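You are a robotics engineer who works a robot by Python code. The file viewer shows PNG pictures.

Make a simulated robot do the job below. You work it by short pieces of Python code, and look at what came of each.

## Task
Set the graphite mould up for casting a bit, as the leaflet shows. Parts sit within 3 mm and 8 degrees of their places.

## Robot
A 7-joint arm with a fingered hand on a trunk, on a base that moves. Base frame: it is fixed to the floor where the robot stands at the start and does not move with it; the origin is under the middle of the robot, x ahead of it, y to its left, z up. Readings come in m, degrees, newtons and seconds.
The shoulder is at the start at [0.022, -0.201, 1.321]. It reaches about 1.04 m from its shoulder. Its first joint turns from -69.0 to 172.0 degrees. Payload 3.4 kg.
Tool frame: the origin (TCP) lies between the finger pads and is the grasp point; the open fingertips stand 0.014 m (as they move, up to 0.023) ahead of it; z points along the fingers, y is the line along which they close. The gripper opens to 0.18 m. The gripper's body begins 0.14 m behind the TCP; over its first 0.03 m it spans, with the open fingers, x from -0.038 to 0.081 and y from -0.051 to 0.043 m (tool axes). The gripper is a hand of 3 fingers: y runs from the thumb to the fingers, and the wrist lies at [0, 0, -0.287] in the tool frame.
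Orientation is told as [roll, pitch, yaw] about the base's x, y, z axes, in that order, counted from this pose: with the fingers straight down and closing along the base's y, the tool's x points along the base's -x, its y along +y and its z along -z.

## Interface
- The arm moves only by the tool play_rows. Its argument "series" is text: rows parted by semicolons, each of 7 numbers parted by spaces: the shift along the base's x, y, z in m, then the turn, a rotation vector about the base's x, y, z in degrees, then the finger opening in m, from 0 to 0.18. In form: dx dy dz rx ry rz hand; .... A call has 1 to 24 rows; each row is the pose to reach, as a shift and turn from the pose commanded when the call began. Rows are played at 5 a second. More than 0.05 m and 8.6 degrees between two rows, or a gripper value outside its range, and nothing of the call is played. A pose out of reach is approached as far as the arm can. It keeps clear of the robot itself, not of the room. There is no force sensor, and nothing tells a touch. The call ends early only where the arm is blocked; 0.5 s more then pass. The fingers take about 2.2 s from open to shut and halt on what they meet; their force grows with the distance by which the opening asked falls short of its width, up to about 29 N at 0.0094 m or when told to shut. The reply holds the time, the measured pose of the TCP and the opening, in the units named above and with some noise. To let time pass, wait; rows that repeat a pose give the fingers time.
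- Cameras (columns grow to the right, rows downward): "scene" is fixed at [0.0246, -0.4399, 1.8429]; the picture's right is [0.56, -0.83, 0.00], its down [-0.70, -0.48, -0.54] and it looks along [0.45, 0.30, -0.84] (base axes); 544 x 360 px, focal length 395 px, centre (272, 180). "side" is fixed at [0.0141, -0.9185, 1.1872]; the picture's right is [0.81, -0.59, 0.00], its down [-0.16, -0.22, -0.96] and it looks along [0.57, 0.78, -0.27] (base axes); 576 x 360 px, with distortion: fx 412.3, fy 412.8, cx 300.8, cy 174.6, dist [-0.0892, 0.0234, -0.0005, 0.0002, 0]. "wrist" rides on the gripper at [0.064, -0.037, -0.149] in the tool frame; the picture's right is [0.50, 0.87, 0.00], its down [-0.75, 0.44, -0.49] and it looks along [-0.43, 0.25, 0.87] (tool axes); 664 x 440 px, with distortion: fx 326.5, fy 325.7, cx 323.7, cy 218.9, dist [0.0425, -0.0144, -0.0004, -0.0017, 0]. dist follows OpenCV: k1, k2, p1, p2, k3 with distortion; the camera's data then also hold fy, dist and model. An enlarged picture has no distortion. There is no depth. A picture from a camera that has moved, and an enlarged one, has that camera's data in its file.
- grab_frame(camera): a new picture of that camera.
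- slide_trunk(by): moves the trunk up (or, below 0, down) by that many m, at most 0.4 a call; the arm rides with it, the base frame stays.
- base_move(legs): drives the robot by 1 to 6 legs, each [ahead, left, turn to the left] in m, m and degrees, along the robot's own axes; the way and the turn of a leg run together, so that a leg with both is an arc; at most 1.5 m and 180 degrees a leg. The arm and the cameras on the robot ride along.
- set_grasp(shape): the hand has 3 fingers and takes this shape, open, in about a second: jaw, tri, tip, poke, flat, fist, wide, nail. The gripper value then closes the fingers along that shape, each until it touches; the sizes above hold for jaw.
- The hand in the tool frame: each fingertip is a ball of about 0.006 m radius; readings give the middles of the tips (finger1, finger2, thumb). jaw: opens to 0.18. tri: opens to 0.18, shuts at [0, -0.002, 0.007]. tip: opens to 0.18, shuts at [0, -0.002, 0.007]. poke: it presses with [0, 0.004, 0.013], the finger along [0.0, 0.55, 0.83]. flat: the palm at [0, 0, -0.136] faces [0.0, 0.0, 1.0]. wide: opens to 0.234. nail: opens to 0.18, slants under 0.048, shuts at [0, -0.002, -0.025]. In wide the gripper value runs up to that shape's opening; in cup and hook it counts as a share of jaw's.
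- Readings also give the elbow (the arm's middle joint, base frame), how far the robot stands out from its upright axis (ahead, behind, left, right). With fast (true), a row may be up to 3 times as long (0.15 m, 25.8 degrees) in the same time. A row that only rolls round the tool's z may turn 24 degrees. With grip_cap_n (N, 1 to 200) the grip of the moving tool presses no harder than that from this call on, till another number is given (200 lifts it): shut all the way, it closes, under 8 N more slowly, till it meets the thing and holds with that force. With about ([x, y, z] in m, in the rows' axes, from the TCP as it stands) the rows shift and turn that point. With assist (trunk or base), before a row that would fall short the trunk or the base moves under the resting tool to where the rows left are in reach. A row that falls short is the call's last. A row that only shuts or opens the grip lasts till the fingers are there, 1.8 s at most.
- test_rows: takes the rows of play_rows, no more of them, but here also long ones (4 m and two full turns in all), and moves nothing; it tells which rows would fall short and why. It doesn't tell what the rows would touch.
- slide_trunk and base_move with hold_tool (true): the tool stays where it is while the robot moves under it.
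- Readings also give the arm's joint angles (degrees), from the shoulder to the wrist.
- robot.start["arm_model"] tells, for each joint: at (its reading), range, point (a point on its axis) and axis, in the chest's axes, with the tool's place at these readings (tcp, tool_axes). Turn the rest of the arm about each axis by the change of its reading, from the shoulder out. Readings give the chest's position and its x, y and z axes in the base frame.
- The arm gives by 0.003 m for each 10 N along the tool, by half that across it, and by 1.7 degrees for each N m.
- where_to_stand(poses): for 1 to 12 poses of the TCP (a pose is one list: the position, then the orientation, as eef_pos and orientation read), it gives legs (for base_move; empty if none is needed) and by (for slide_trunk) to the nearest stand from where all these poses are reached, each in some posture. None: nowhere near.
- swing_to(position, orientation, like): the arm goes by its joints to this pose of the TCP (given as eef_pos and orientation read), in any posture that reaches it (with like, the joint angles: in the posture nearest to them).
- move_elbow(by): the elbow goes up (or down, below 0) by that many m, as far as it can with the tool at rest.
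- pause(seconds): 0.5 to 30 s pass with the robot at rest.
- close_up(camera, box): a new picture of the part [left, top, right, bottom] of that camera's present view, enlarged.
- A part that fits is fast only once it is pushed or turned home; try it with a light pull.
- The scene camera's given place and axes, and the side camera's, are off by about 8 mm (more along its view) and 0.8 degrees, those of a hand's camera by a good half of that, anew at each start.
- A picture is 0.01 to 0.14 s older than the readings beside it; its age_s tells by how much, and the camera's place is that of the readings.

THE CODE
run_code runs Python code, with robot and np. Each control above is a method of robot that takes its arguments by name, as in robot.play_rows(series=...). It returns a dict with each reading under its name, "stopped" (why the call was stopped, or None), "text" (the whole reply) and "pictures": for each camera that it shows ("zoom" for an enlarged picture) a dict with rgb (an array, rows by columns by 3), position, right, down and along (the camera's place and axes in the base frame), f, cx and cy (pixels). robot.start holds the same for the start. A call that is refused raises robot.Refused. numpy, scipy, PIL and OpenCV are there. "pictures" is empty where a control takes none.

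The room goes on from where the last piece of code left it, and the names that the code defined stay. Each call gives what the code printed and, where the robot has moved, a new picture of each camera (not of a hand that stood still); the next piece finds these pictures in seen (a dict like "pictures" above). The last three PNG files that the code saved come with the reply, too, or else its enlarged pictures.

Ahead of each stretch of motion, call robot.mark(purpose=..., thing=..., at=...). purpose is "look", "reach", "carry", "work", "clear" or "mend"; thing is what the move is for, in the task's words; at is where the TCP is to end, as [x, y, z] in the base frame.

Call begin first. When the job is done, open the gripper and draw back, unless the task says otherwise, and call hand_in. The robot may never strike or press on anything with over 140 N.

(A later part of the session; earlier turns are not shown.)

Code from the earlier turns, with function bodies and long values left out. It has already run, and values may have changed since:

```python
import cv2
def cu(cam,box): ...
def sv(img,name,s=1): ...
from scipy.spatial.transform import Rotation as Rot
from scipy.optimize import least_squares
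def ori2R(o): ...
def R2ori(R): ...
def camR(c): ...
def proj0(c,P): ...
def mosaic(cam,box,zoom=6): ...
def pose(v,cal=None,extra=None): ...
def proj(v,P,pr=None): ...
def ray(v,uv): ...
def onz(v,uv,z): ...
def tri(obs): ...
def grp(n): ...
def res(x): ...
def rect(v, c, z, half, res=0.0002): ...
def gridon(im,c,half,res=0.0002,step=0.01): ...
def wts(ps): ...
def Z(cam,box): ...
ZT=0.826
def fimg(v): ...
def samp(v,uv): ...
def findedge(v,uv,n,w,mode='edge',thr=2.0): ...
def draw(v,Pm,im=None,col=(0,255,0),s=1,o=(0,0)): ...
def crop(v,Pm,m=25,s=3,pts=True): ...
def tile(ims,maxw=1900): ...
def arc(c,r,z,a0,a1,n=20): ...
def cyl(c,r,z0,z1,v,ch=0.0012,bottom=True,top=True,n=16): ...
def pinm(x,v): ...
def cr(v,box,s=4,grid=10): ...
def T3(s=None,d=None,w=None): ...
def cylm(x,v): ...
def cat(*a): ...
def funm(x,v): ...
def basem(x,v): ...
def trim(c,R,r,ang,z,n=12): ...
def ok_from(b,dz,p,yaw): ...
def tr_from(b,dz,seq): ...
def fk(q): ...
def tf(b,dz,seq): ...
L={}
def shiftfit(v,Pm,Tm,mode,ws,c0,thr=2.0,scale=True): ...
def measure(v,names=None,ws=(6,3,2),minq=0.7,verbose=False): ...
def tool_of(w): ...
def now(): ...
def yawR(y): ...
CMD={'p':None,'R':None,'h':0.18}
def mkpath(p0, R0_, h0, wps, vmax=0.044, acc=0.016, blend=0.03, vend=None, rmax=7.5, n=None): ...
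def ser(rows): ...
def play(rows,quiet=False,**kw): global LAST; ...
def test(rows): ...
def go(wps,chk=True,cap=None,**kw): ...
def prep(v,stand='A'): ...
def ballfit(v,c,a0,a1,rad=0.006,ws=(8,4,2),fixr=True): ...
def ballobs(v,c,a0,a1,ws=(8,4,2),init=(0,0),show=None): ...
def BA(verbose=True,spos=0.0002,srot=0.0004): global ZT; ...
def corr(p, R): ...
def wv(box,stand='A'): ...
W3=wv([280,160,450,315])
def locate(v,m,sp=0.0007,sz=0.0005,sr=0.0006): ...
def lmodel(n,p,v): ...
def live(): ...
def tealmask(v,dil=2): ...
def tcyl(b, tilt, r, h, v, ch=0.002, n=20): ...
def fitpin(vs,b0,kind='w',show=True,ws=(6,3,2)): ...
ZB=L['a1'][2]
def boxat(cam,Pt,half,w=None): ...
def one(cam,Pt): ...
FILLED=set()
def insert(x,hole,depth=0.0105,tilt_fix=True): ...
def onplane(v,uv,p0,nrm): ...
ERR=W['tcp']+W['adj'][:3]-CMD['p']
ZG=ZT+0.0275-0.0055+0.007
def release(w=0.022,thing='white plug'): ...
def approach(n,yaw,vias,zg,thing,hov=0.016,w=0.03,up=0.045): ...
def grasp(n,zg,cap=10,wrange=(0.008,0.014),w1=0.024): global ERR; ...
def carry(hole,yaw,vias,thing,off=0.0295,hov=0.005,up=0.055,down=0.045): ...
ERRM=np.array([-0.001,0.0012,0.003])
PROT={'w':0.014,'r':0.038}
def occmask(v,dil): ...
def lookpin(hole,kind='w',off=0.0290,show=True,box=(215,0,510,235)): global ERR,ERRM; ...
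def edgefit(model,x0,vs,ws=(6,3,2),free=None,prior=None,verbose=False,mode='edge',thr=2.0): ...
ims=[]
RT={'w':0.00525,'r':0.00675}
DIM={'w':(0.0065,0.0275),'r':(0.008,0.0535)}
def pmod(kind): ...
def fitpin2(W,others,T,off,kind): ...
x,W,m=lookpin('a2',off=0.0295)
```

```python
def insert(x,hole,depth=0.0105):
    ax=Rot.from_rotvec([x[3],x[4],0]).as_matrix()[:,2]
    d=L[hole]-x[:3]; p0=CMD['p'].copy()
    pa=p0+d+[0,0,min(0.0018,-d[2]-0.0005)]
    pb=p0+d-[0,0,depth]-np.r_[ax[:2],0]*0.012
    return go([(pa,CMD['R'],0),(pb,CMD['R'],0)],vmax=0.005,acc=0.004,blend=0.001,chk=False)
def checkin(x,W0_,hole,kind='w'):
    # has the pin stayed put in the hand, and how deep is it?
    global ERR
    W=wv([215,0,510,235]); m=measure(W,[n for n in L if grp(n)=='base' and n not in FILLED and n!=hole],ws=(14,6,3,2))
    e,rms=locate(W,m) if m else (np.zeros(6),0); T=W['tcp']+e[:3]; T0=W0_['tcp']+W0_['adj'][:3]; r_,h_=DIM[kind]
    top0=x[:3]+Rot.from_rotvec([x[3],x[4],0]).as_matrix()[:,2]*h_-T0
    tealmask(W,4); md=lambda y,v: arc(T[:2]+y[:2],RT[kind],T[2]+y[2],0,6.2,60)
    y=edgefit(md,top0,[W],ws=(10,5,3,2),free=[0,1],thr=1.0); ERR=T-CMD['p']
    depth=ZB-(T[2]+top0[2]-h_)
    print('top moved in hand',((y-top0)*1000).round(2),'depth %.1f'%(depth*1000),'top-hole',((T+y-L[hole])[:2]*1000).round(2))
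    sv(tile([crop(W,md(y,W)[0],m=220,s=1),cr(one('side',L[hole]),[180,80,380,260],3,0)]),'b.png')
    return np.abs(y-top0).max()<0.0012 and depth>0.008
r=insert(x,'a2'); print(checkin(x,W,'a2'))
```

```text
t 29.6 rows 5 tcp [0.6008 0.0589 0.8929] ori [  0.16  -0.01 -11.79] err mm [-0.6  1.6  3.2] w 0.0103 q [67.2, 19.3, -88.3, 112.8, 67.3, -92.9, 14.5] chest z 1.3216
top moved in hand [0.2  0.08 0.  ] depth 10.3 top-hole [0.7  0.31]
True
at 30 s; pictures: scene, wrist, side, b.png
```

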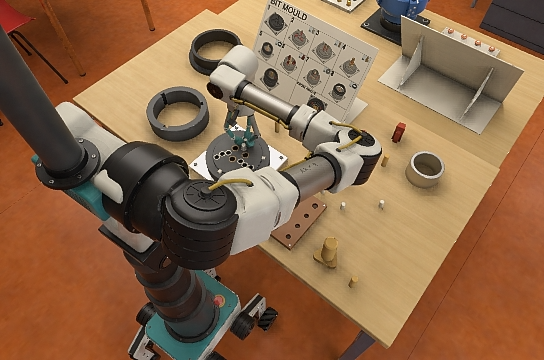

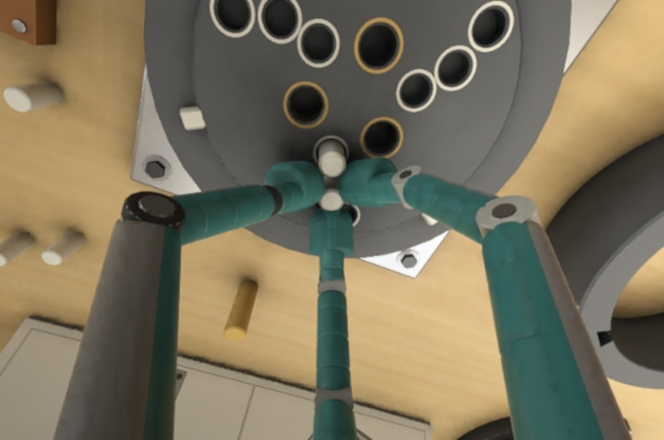

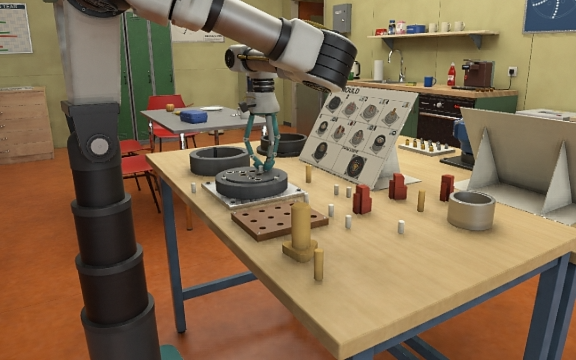

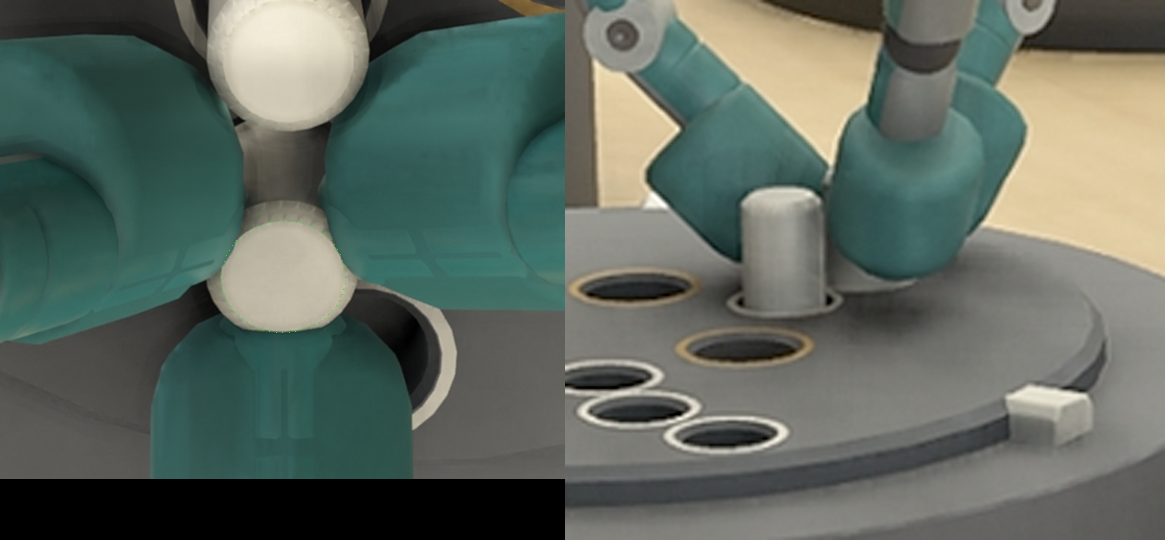

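```python
def heights(ns):
    D=mosaic('side',[215,150,290,200]); out={}
    for n in ns:
        k='r' if n[0]=='y' else 'w'
        md=lambda x,v: arc(L[n],DIM[k][0]-0.0009,x[0],0.2,1.9,24)
        xx=edgefit(md,[ZB+PROT[k]-0.0002],[D],ws=(4,2)); out[n]=round((xx[0]-ZB)*1000+0.2,1)
    print('proud',out); sv(D,'c.png',2)
def cycle(n,hole,yawp,yawh,via_out,via_back,name,prev,up=0.055):
    release(0.02); FILLED.add(prev)
    approach(n,yawp,via_out,ZG,name)
    heights([prev])
    grasp(n,ZG)
    carry(hole,yawh,via_back,name+' into its hole',up=up)
    x,W,m=lookpin(hole,off=0.0295)
    return x,W
x,W=cycle('w3','a3',14,11.5,[(0.66,-0.03,0.945)],[(0.68,-0.04,0.945)],'third white plug','a2')
```

```text
t 34.1 rows 13 tcp [ 0.7352 -0.1411  0.8656] ori [-0.02  0.24 13.62] err mm [-1.2  2.6  2.2] w 0.0268 q [69.5, 36.2, -86.7, 97.6, 71.9, -83.5, -41.7] chest z 1.3232
proud {'a2': np.float64(13.9)}
seen ['w3'] adj [-0.6  -0.94 -0.21] move [  0.2  -0.2 -14.8]
t 36.1 rows 4 tcp [ 0.7352 -0.1415  0.8504] ori [ 0.    0.24 13.69] err mm [-1.3  2.5  1.7] w 0.0097 q [68.4, 35.8, -87.2, 96.4, 70.9, -82.4, -42.1] chest z 1.3232
t 39.3 rows 13 tcp [0.6139 0.0717 0.9069] ori [ 0.2   0.11 11.51] err mm [-1.5  1.8  2.1] w 0.0098 q [69.8, 17.3, -88.6, 109.7, 69.9, -92.1, -9.6] chest z 1.3258
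lm 5 adj [-0.82 -0.6   0.34] rms 0.40 end-tcp [ -0.     0.59 -29.06] tilt [-1.9 -1.1] end-hole [-0.39  0.06  4.91] ERR [-2.3  1.2  2.5]
at 39 s; pictures: scene, wrist, side, c.png, a.png
```

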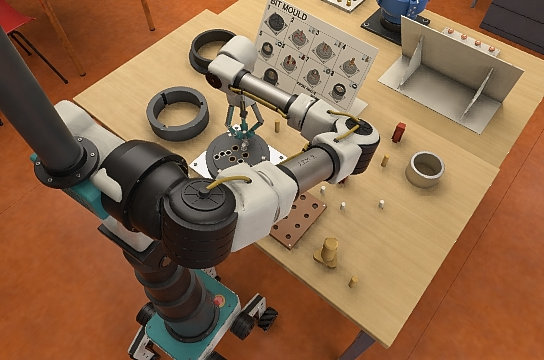

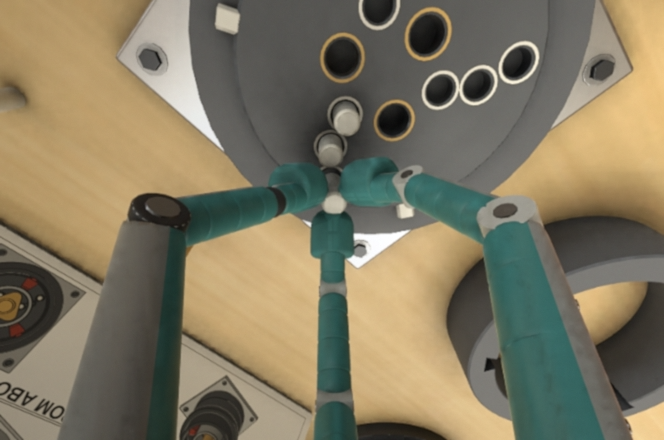

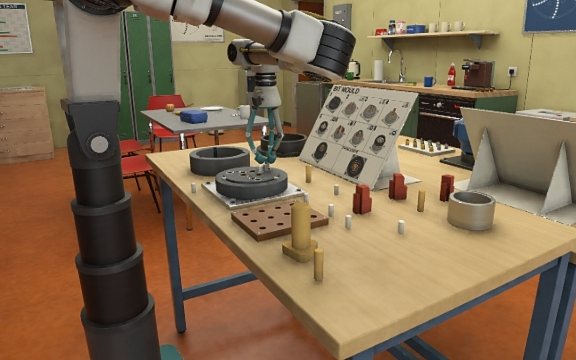

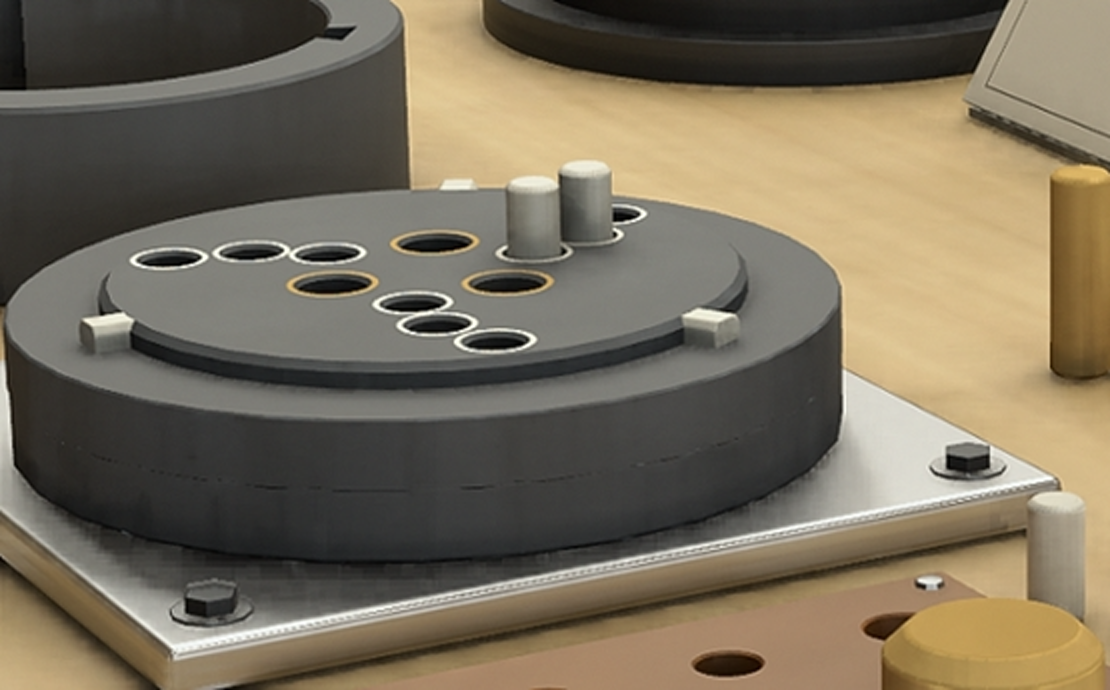

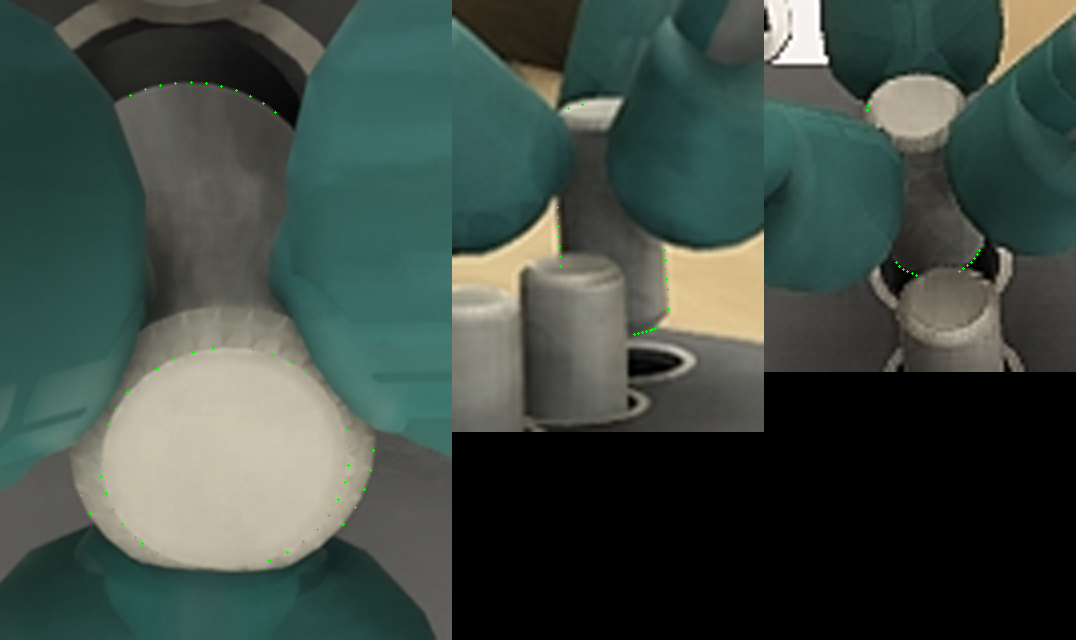

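```python
r=insert(x,'a3'); assert checkin(x,W,'a3')
x,W=cycle('w2','b1',6,0,[(0.675,-0.01,0.945)],[(0.66,-0.03,0.95)],'fourth white plug','a3')
```

```text
t 40.6 rows 5 tcp [0.6141 0.0709 0.8924] ori [ 0.23  0.14 11.36] err mm [-2.   1.4  3. ] w 0.0097 q [68.8, 17.2, -89.5, 108.6, 68.6, -91.0, -10.2] chest z 1.3258
top moved in hand [0.61 0.11 0.  ] depth 9.5 top-hole [0.75 0.68]
t 44.8 rows 12 tcp [ 0.722  -0.105   0.8646] ori [0.27 0.03 6.06] err mm [-2.2  2.4  1.5] w 0.0301 q [68.6, 33.4, -86.5, 99.1, 70.6, -84.5, -29.9] chest z 1.3244
proud {'a3': np.float64(13.9)}
seen ['w2'] adj [ 0.13 -0.71 -0.07] move [  0.1  -0.4 -13.9]
t 46.9 rows 4 tcp [ 0.7219 -0.1055  0.8505] ori [0.17 0.15 6.01] err mm [-2.3  2.2  1.3] w 0.0108 q [67.5, 33.1, -86.9, 98.0, 69.6, -83.4, -30.3] chest z 1.3243
t 49.9 rows 13 tcp [0.5416 0.0812 0.9072] ori [0.33 0.1  0.15] err mm [-0.2  1.2  1.9] w 0.0107 q [67.7, 17.3, -90.5, 120.6, 67.7, -94.6, 12.4] chest z 1.3253
lm 3 adj [-2.37  0.07  1.04] rms 0.33 end-tcp [ -0.18  -1.03 -29.04] tilt [0.6 0. ] end-hole [-0.39 -0.9   5.93] ERR [-2.5  1.3  3. ]
at 50 s; pictures: scene, wrist, side, b.png, c.png, a.png
```

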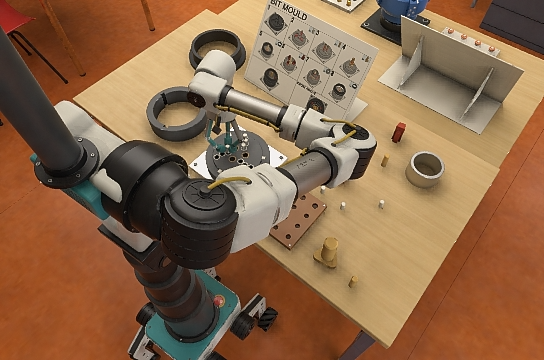

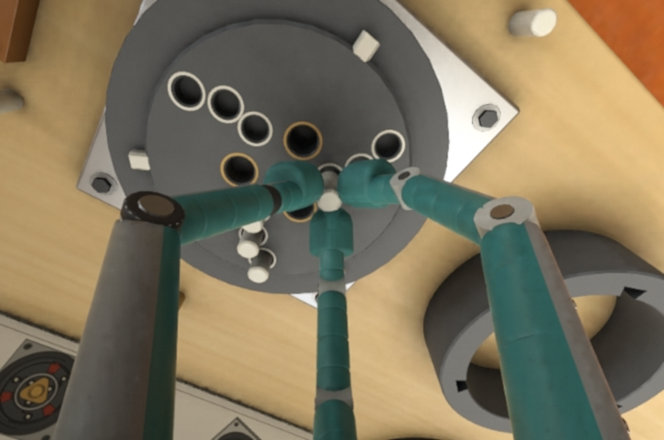

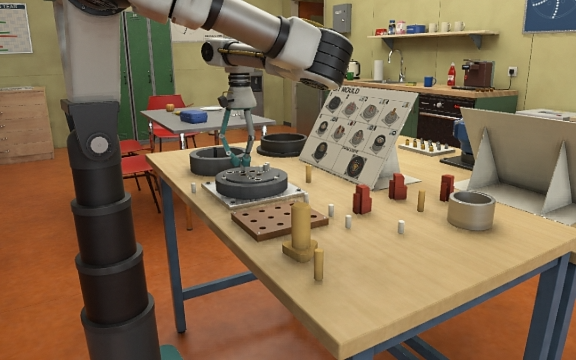

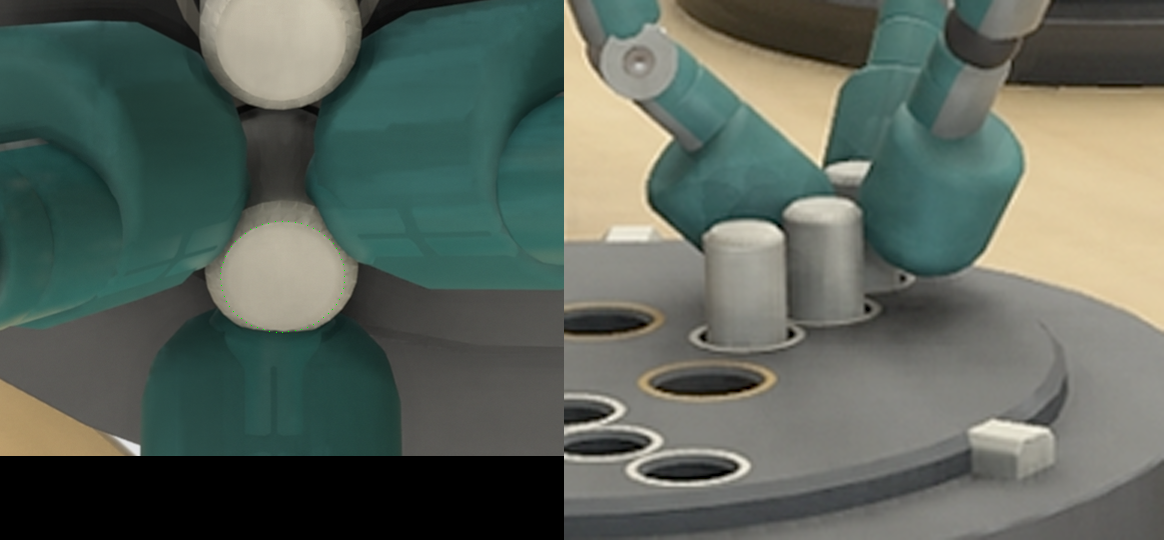

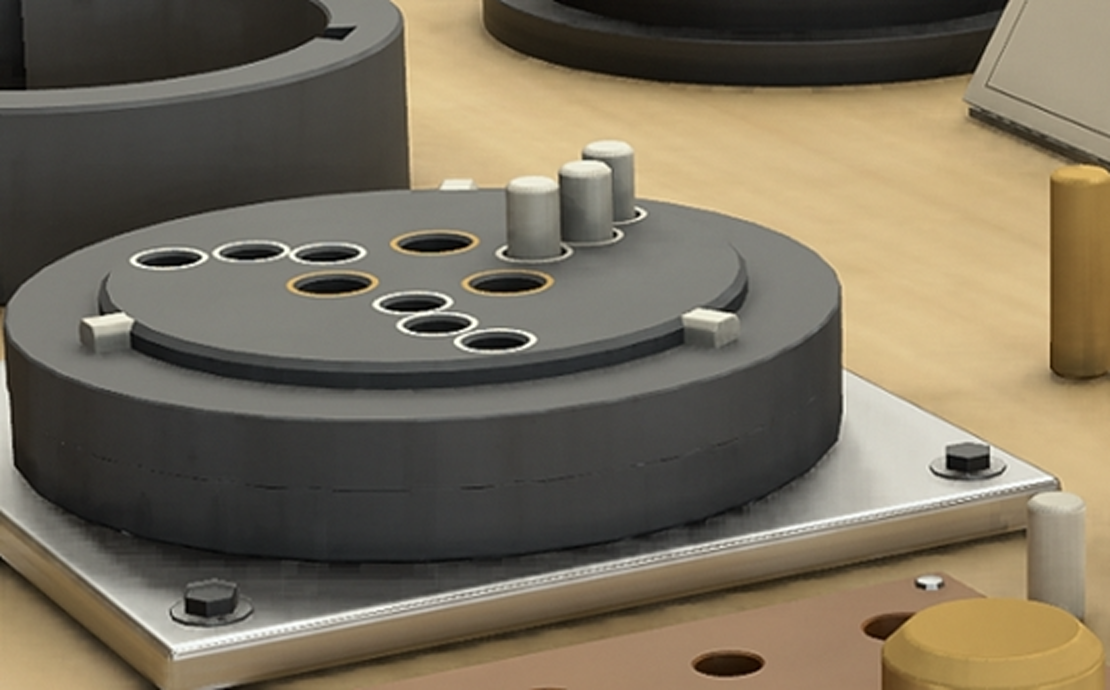

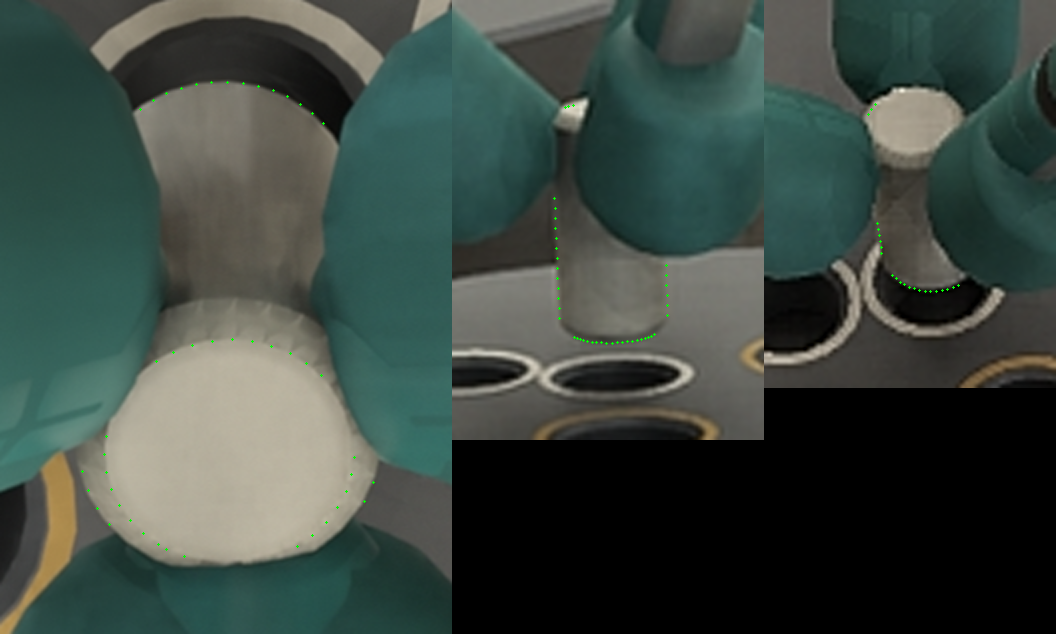

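```python
_wv=wv
def wv(box,stand='A'):
    v=_wv(box,stand); v['adj']=np.r_[0.7*(CMD['p']+ERR-v['tcp']),0,0,0]; v['adj0']=v['adj'].copy(); return v
def locate(v,m,sp=0.0009,sz=0.0006,sr=0.001):
    ns=list(m); Q=np.array([L[n] for n in ns]); U=np.array([m[n] for n in ns]); e0=v.get('adj0',np.zeros(6))
    sg=np.array([{'base':0.25,'tray':0.8}.get(grp(n),0.5) for n in ns])[:,None]*v.get('ws',1)
    f=lambda e: np.r_[((proj(v,Q,pose(v,None,e))-U)/sg).ravel(),(e-e0)/np.array([sp,sp,sz,sr,sr,sr])]
    s=least_squares(f,e0,x_scale='jac',loss='soft_l1',f_scale=2); v['adj']=s.x
    return s.x,np.sqrt(np.mean(s.fun[:-6]**2))
WB=[150,0,510,250]
def lookpin(hole,kind='w',off=0.0293,show=True,box=None):
    global ERRM,ERR
    ERR=ERRM
    W=wv(box or WB); m=measure(W,[n for n in L if grp(n)=='base' and n not in FILLED],ws=(14,6,3,2),minq=0.55)
    assert len(m)>=1
    e,rms=locate(W,m); T=W['tcp']+e[:3]; b0=T-[0,0,off]
    x,ims=fitpin2(W,[one('side',b0),one('scene',b0)],T,off,kind); ERRM=ERR=T-CMD['p']
    print('lm',len(m),'adj',(e[:3]*1000).round(2),'rms %.2f'%rms,'end-tcp',((x[:3]-T)*1000).round(2),'tilt',np.degrees(x[3:]).round(1),'end-hole',((x[:3]-L[hole])*1000).round(2),'ERR',(ERR*1000).round(1))
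    if show: sv(tile(ims),'a.png')
    return x,W,m
def checkin(x,W0_,hole,kind='w'):
    global ERR
    W=wv(WB); m=measure(W,[n for n in L if grp(n)=='base' and n not in FILLED and n!=hole],ws=(14,6,3,2),minq=0.55)
    e,rms=locate(W,m) if m else (W['adj'],0); T=W['tcp']+e[:3]; T0=W0_['tcp']+W0_['adj'][:3]; r_,h_=DIM[kind]
    top0=x[:3]+Rot.from_rotvec([x[3],x[4],0]).as_matrix()[:,2]*h_-T0
    tealmask(W,4); md=lambda y,v: arc(T[:2]+y[:2],RT[kind],T[2]+y[2],0,6.2,60)
    y=edgefit(md,top0,[W],ws=(10,5,3,2),free=[0,1],thr=1.0); ERR=T-CMD['p']
    depth=ZB-(T[2]+top0[2]-h_)
    print('top moved in hand',((y-top0)*1000).round(2),'depth %.1f'%(depth*1000),'top-hole',((T+y-L[hole])[:2]*1000).round(2))
    sv(tile([crop(W,md(y,W)[0],m=220,s=1),cr(one('side',L[hole]),[180,80,380,260],3,0)]),'b.png')
    return np.abs(y-top0).max()<0.0012 and depth>0.008
r=insert(x,'b1'); assert checkin(x,W,'b1')
x,W=cycle('w1','b2',-5,-12,[(0.47,0.112,0.945)],[(0.46,0.125,0.945)],'fifth white plug','b1',up=0.06)
```

```text
t 51.2 rows 5 tcp [0.5404 0.0842 0.8927] ori [0.32 0.11 0.02] err mm [-1.8  3.1  3.8] w 0.0108 q [66.6, 17.1, -91.7, 119.3, 65.8, -93.4, 11.8] chest z 1.3254
top moved in hand [0.03 0.04 0.  ] depth 9.8 top-hole [0.49 0.04]
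t 54.9 rows 10 tcp [0.414  0.1424 0.8654] ori [ 0.04 -0.1  -5.25] err mm [-2.3  2.7  2.4] w 0.031 q [64.4, 5.9, -102.6, 125.1, 60.2, -93.3, 36.6] chest z 1.326
proud {'b1': np.float64(14.0)}
seen ['w1'] adj [-0.13 -1.48  0.76] move [  0.3   0.2 -15.5]
t 57.1 rows 4 tcp [0.4161 0.1415 0.8498] ori [-0.01 -0.05 -5.33] err mm [-0.5  1.6  2.3] w 0.0092 q [63.4, 6.1, -104.0, 123.8, 58.5, -92.0, 35.8] chest z 1.3259
t 59.6 rows 10 tcp [0.5272 0.0951 0.9071] ori [  0.    -0.3  -12.03] err mm [-0.8  2.5  2.3] w 0.0092 q [68.8, 15.4, -92.6, 121.1, 67.6, -93.9, 27.6] chest z 1.3262
lm 6 adj [-0.89 -1.93  0.  ] rms 0.61 end-tcp [ -0.38   0.45 -29.36] tilt [-1.8  0.9] end-hole [ 0.46 -0.23  4.5 ] ERR [-1.7  0.6  2.3]
at 60 s; pictures: scene, wrist, side, b.png, c.png, a.png
```

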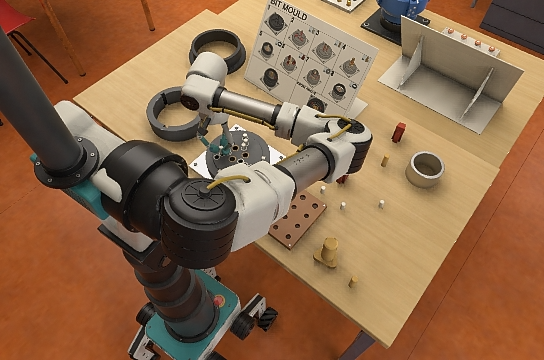

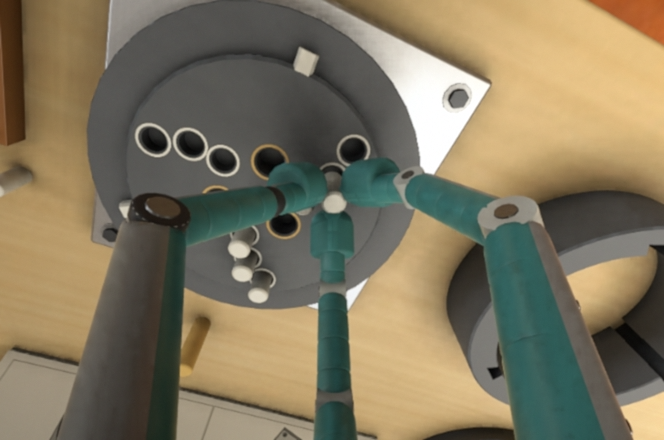

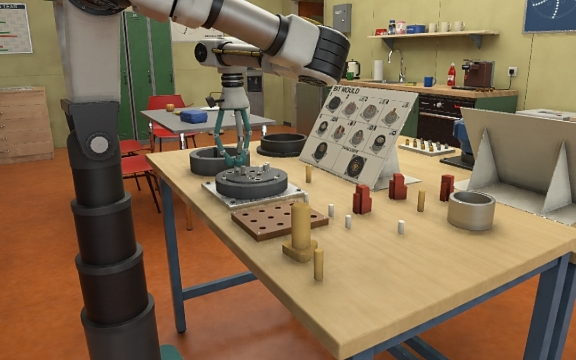

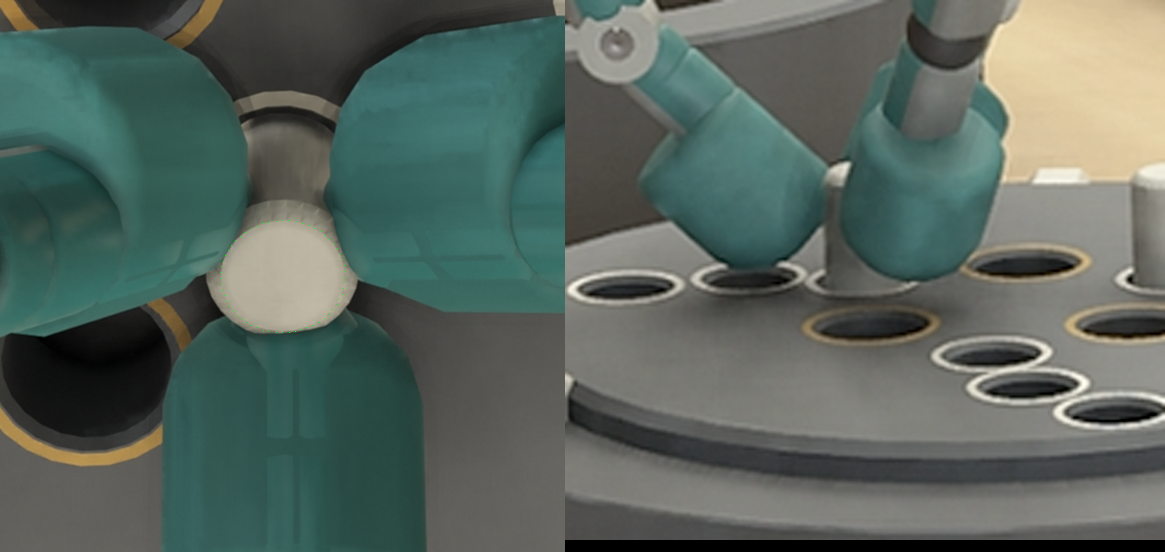

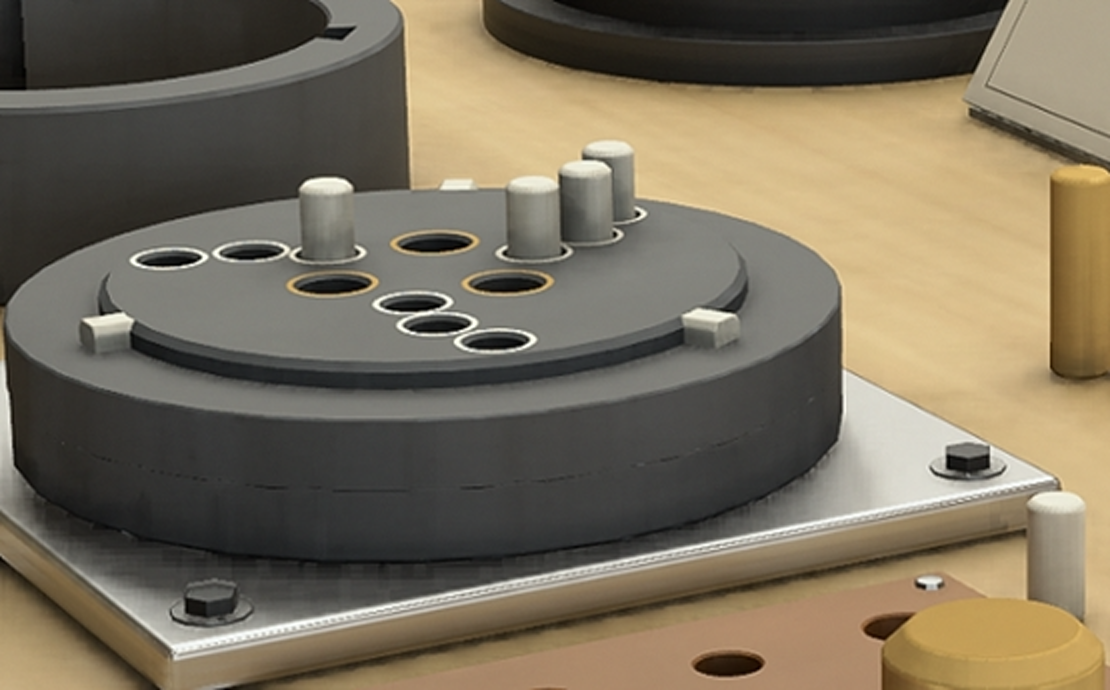

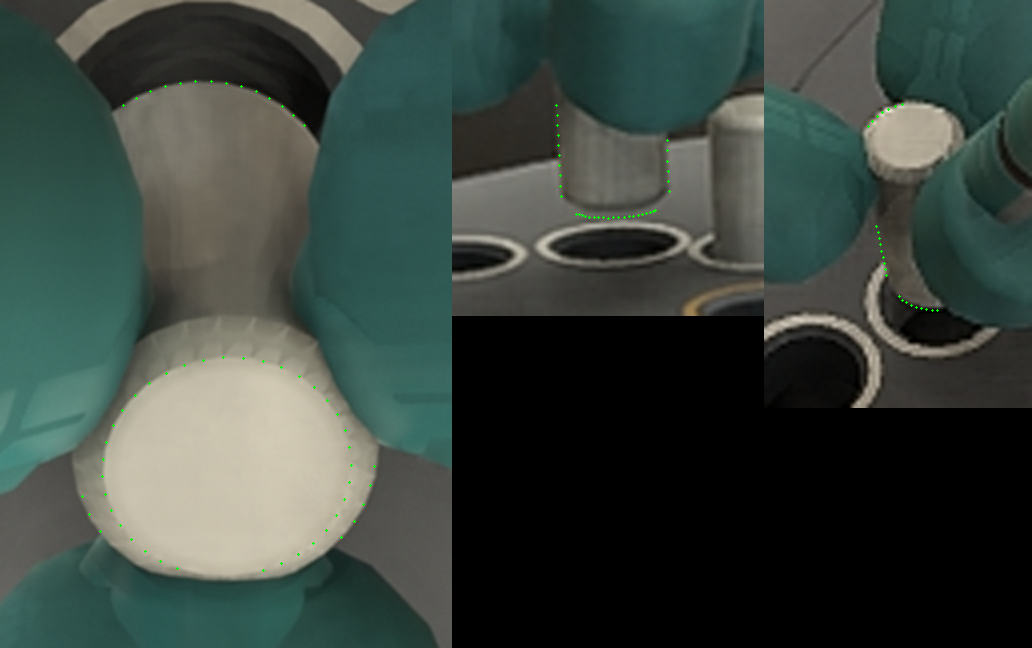

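```python
_fp2=fitpin2
def fitpin2(W,others,T,off,kind):
    x,ims=_fp2(W,others,T,off,kind)
    D=others[0]; r,h=DIM[kind]
    def md(y,v):
        Pm,Tm=tcyl(x[:3]+[0,0,y[0]],x[3:5],r,h,v,ch=0.0015); return Pm[-20:],Tm[-20:]
    Pm=md([0],D)[0]
    if D['mask'](Pm,proj(D,Pm)).sum()>6:
        dz=edgefit(md,[0],[D],ws=(3.5,2),thr=1.0)[0]
        if 0.0004<abs(dz)<0.0018:
            print('dz',dz); x,ims=_fp2(W,others,T,T[2]-x[2]-dz*1.1,kind)
    return x,ims
x,W,m=lookpin('b2',off=0.0285)
assert abs(x[2]-ZB-0.0055)<0.001
r=insert(x,'b2'); assert checkin(x,W,'b2')
x,W=cycle('w4','b3',-6,11.5,[(0.57,-0.02,0.95)],[(0.57,-0.02,0.955)],'sixth white plug','b2',up=0.065)
```

```text
lm 6 adj [-0.89 -1.92 -0.01] rms 0.63 end-tcp [ -0.64   0.27 -28.55] tilt [-1.9  0.7] end-hole [ 0.2 -0.4  5.3] ERR [-1.7  0.6  2.3]
t 60.9 rows 5 tcp [0.5272 0.0938 0.8907] ori [  0.03  -0.2  -11.98] err mm [-0.4  1.2  1.7] w 0.0111 q [67.7, 15.4, -93.9, 120.2, 65.8, -92.8, 27.1] chest z 1.3262
top moved in hand [-0.28 -0.32  0.  ] depth 9.8 top-hole [-0.04  0.43]
t 64.9 rows 12 tcp [ 0.6163 -0.1129  0.8651] ori [-0.1  -0.01 -6.11] err mm [0.8 3.5 1.5] w 0.031 q [67.7, 42.8, -91.8, 120.8, 66.6, -84.3, -4.2] chest z 1.323
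proud {'b2': np.float64(14.0)}
seen ['w4'] adj [-2.27 -1.72  0.98] move [ -0.2  -0.9 -15.5]
t 67.3 rows 4 tcp [ 0.614  -0.1148  0.8497] ori [-0.05 -0.   -6.12] err mm [-1.4  2.6  1.5] w 0.0122 q [66.3, 42.5, -92.5, 119.6, 64.9, -83.1, -4.6] chest z 1.323
t 70.4 rows 13 tcp [0.5058 0.1014 0.9083] ori [ 0.35 -0.1  11.64] err mm [-2.4  2.   2.9] w 0.0122 q [70.9, 14.4, -95.1, 123.5, 68.5, -92.1, 7.9] chest z 1.3239
dz 0.0012531871049519078
lm 4 adj [-0.02 -1.22  0.15] rms 0.26 end-tcp [ -0.55  -0.51 -27.39] tilt [ 0.1 -0.8] end-hole [-1.23 -0.38  7.83] ERR [-2.4  0.7  3. ]
at 70 s; pictures: scene, wrist, side, b.png, c.png, a.png
```

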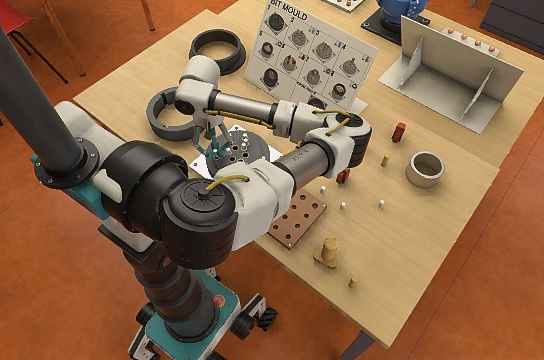

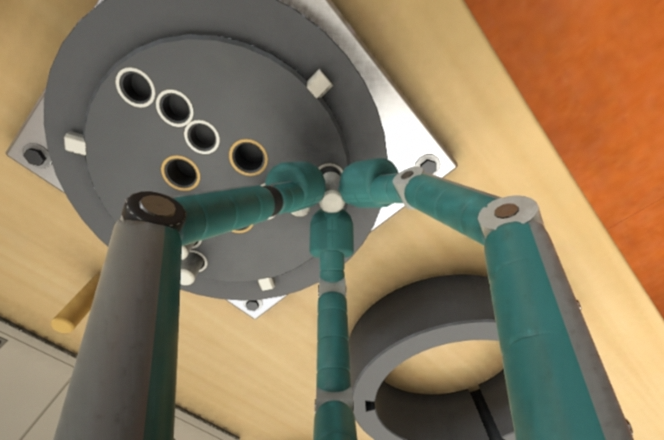

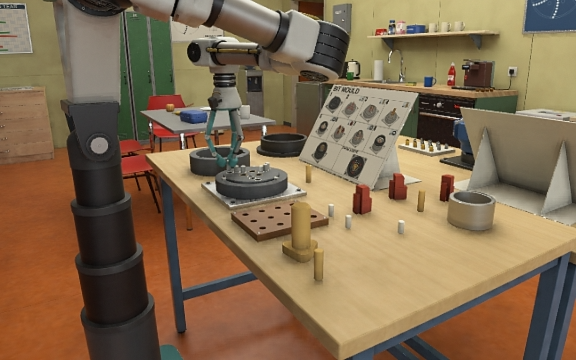

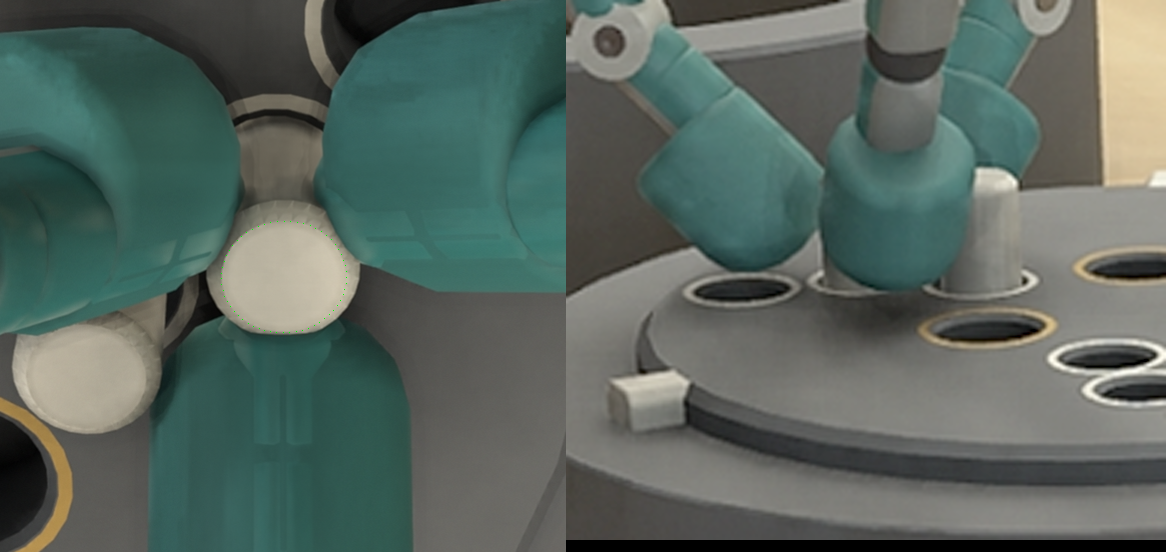

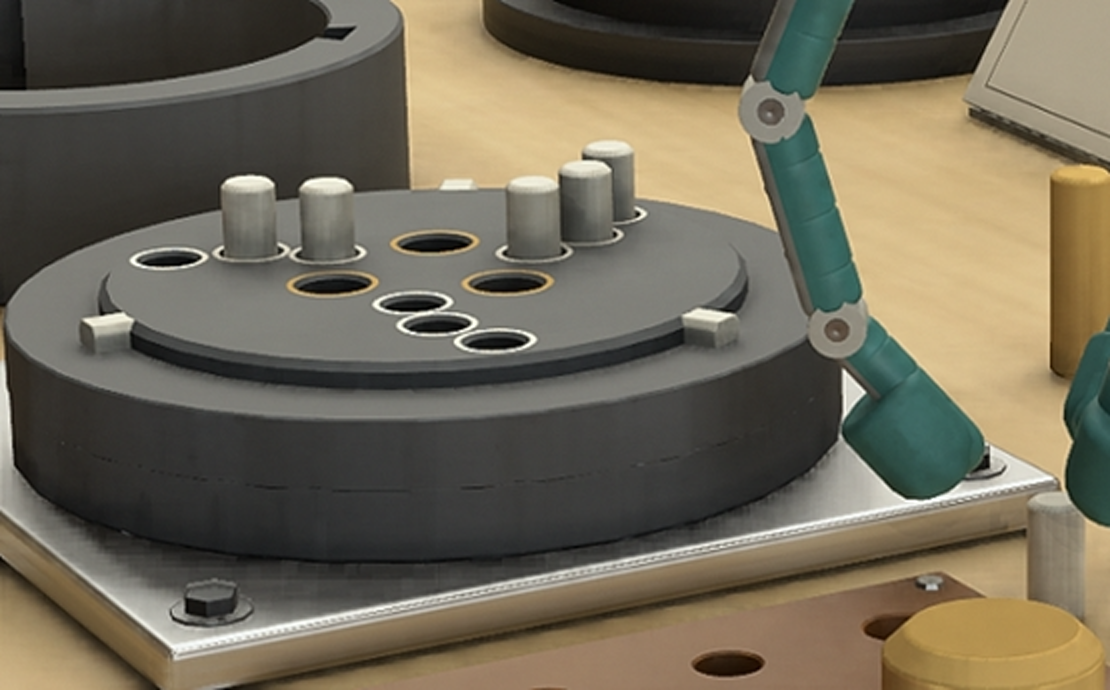

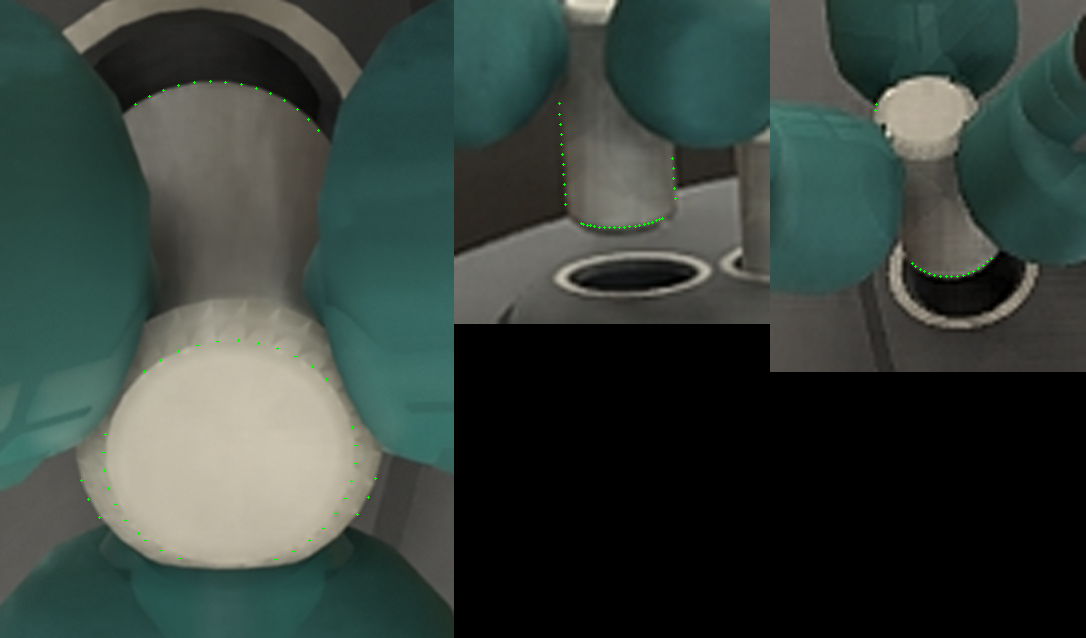

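```python
fitpin2=_fp2
def cycle(n,hole,yawp,yawh,via_out,via_back,name,prev,up=0.055):
    release(0.02); FILLED.add(prev)
    approach(n,yawp,via_out,ZG,name)
    heights([prev])
    grasp(n,ZG)
    carry(hole,yawh,via_back,name+' into its hole',up=up,off=0.029,hov=0.0045)
    x,W,m=lookpin(hole,off=0.0288)
    return x,W
x,W,m=lookpin('b3',off=0.0286)
r=insert(x,'b3',depth=0.0102); assert checkin(x,W,'b3')
x,W=cycle('w5','c1',10,20,[(0.57,-0.07,0.955)],[(0.585,-0.09,0.955)],'seventh white plug','b3',up=0.065)
```

```text
lm 4 adj [-0.03 -1.22  0.19] rms 0.25 end-tcp [ -0.22  -0.12 -28.69] tilt [-0.  -0.5] end-hole [-0.92  0.01  6.57] ERR [-2.4  0.7  3.1]
t 71.7 rows 5 tcp [0.508  0.1025 0.8927] ori [ 0.31 -0.12 11.7 ] err mm [-1.2  3.   4. ] w 0.0123 q [69.6, 14.4, -96.5, 122.1, 66.5, -90.9, 7.1] chest z 1.324
top moved in hand [-0.08 -0.18  0.  ] depth 10.2 top-hole [0.02 0.62]
t 76.7 rows 15 tcp [ 0.6111 -0.2152  0.8658] ori [ 0.06 -0.16 10.06] err mm [-2.4  2.8  2.2] w 0.0287 q [68.4, 56.1, -92.7, 123.2, 67.7, -79.6, -30.6] chest z 1.3233
proud {'b3': np.float64(14.1)}
seen ['w5'] adj [-0.1 -1.3  0.5] move [  0.3   0.1 -15.7]
t 78.9 rows 4 tcp [ 0.6122 -0.2159  0.85  ] ori [ 0.12 -0.22 10.04] err mm [-1.7  2.   2. ] w 0.0113 q [67.0, 55.6, -93.3, 121.8, 66.1, -78.3, -30.9] chest z 1.3233
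t 82.1 rows 14 tcp [0.5354 0.0337 0.9063] ori [ 0.09 -0.25 19.9 ] err mm [-2.2  3.3  2.6] w 0.0119 q [71.8, 24.7, -95.0, 126.6, 68.6, -90.1, -7.2] chest z 1.3247
lm 2 adj [-0.07 -1.45  0.16] rms 0.14 end-tcp [  0.18  -0.41 -28.1 ] tilt [-2.4  0.7] end-hole [0.31 0.72 5.12] ERR [-2.3  1.9  2.8]
at 82 s; pictures: scene, wrist, side, b.png, c.png, a.png
```

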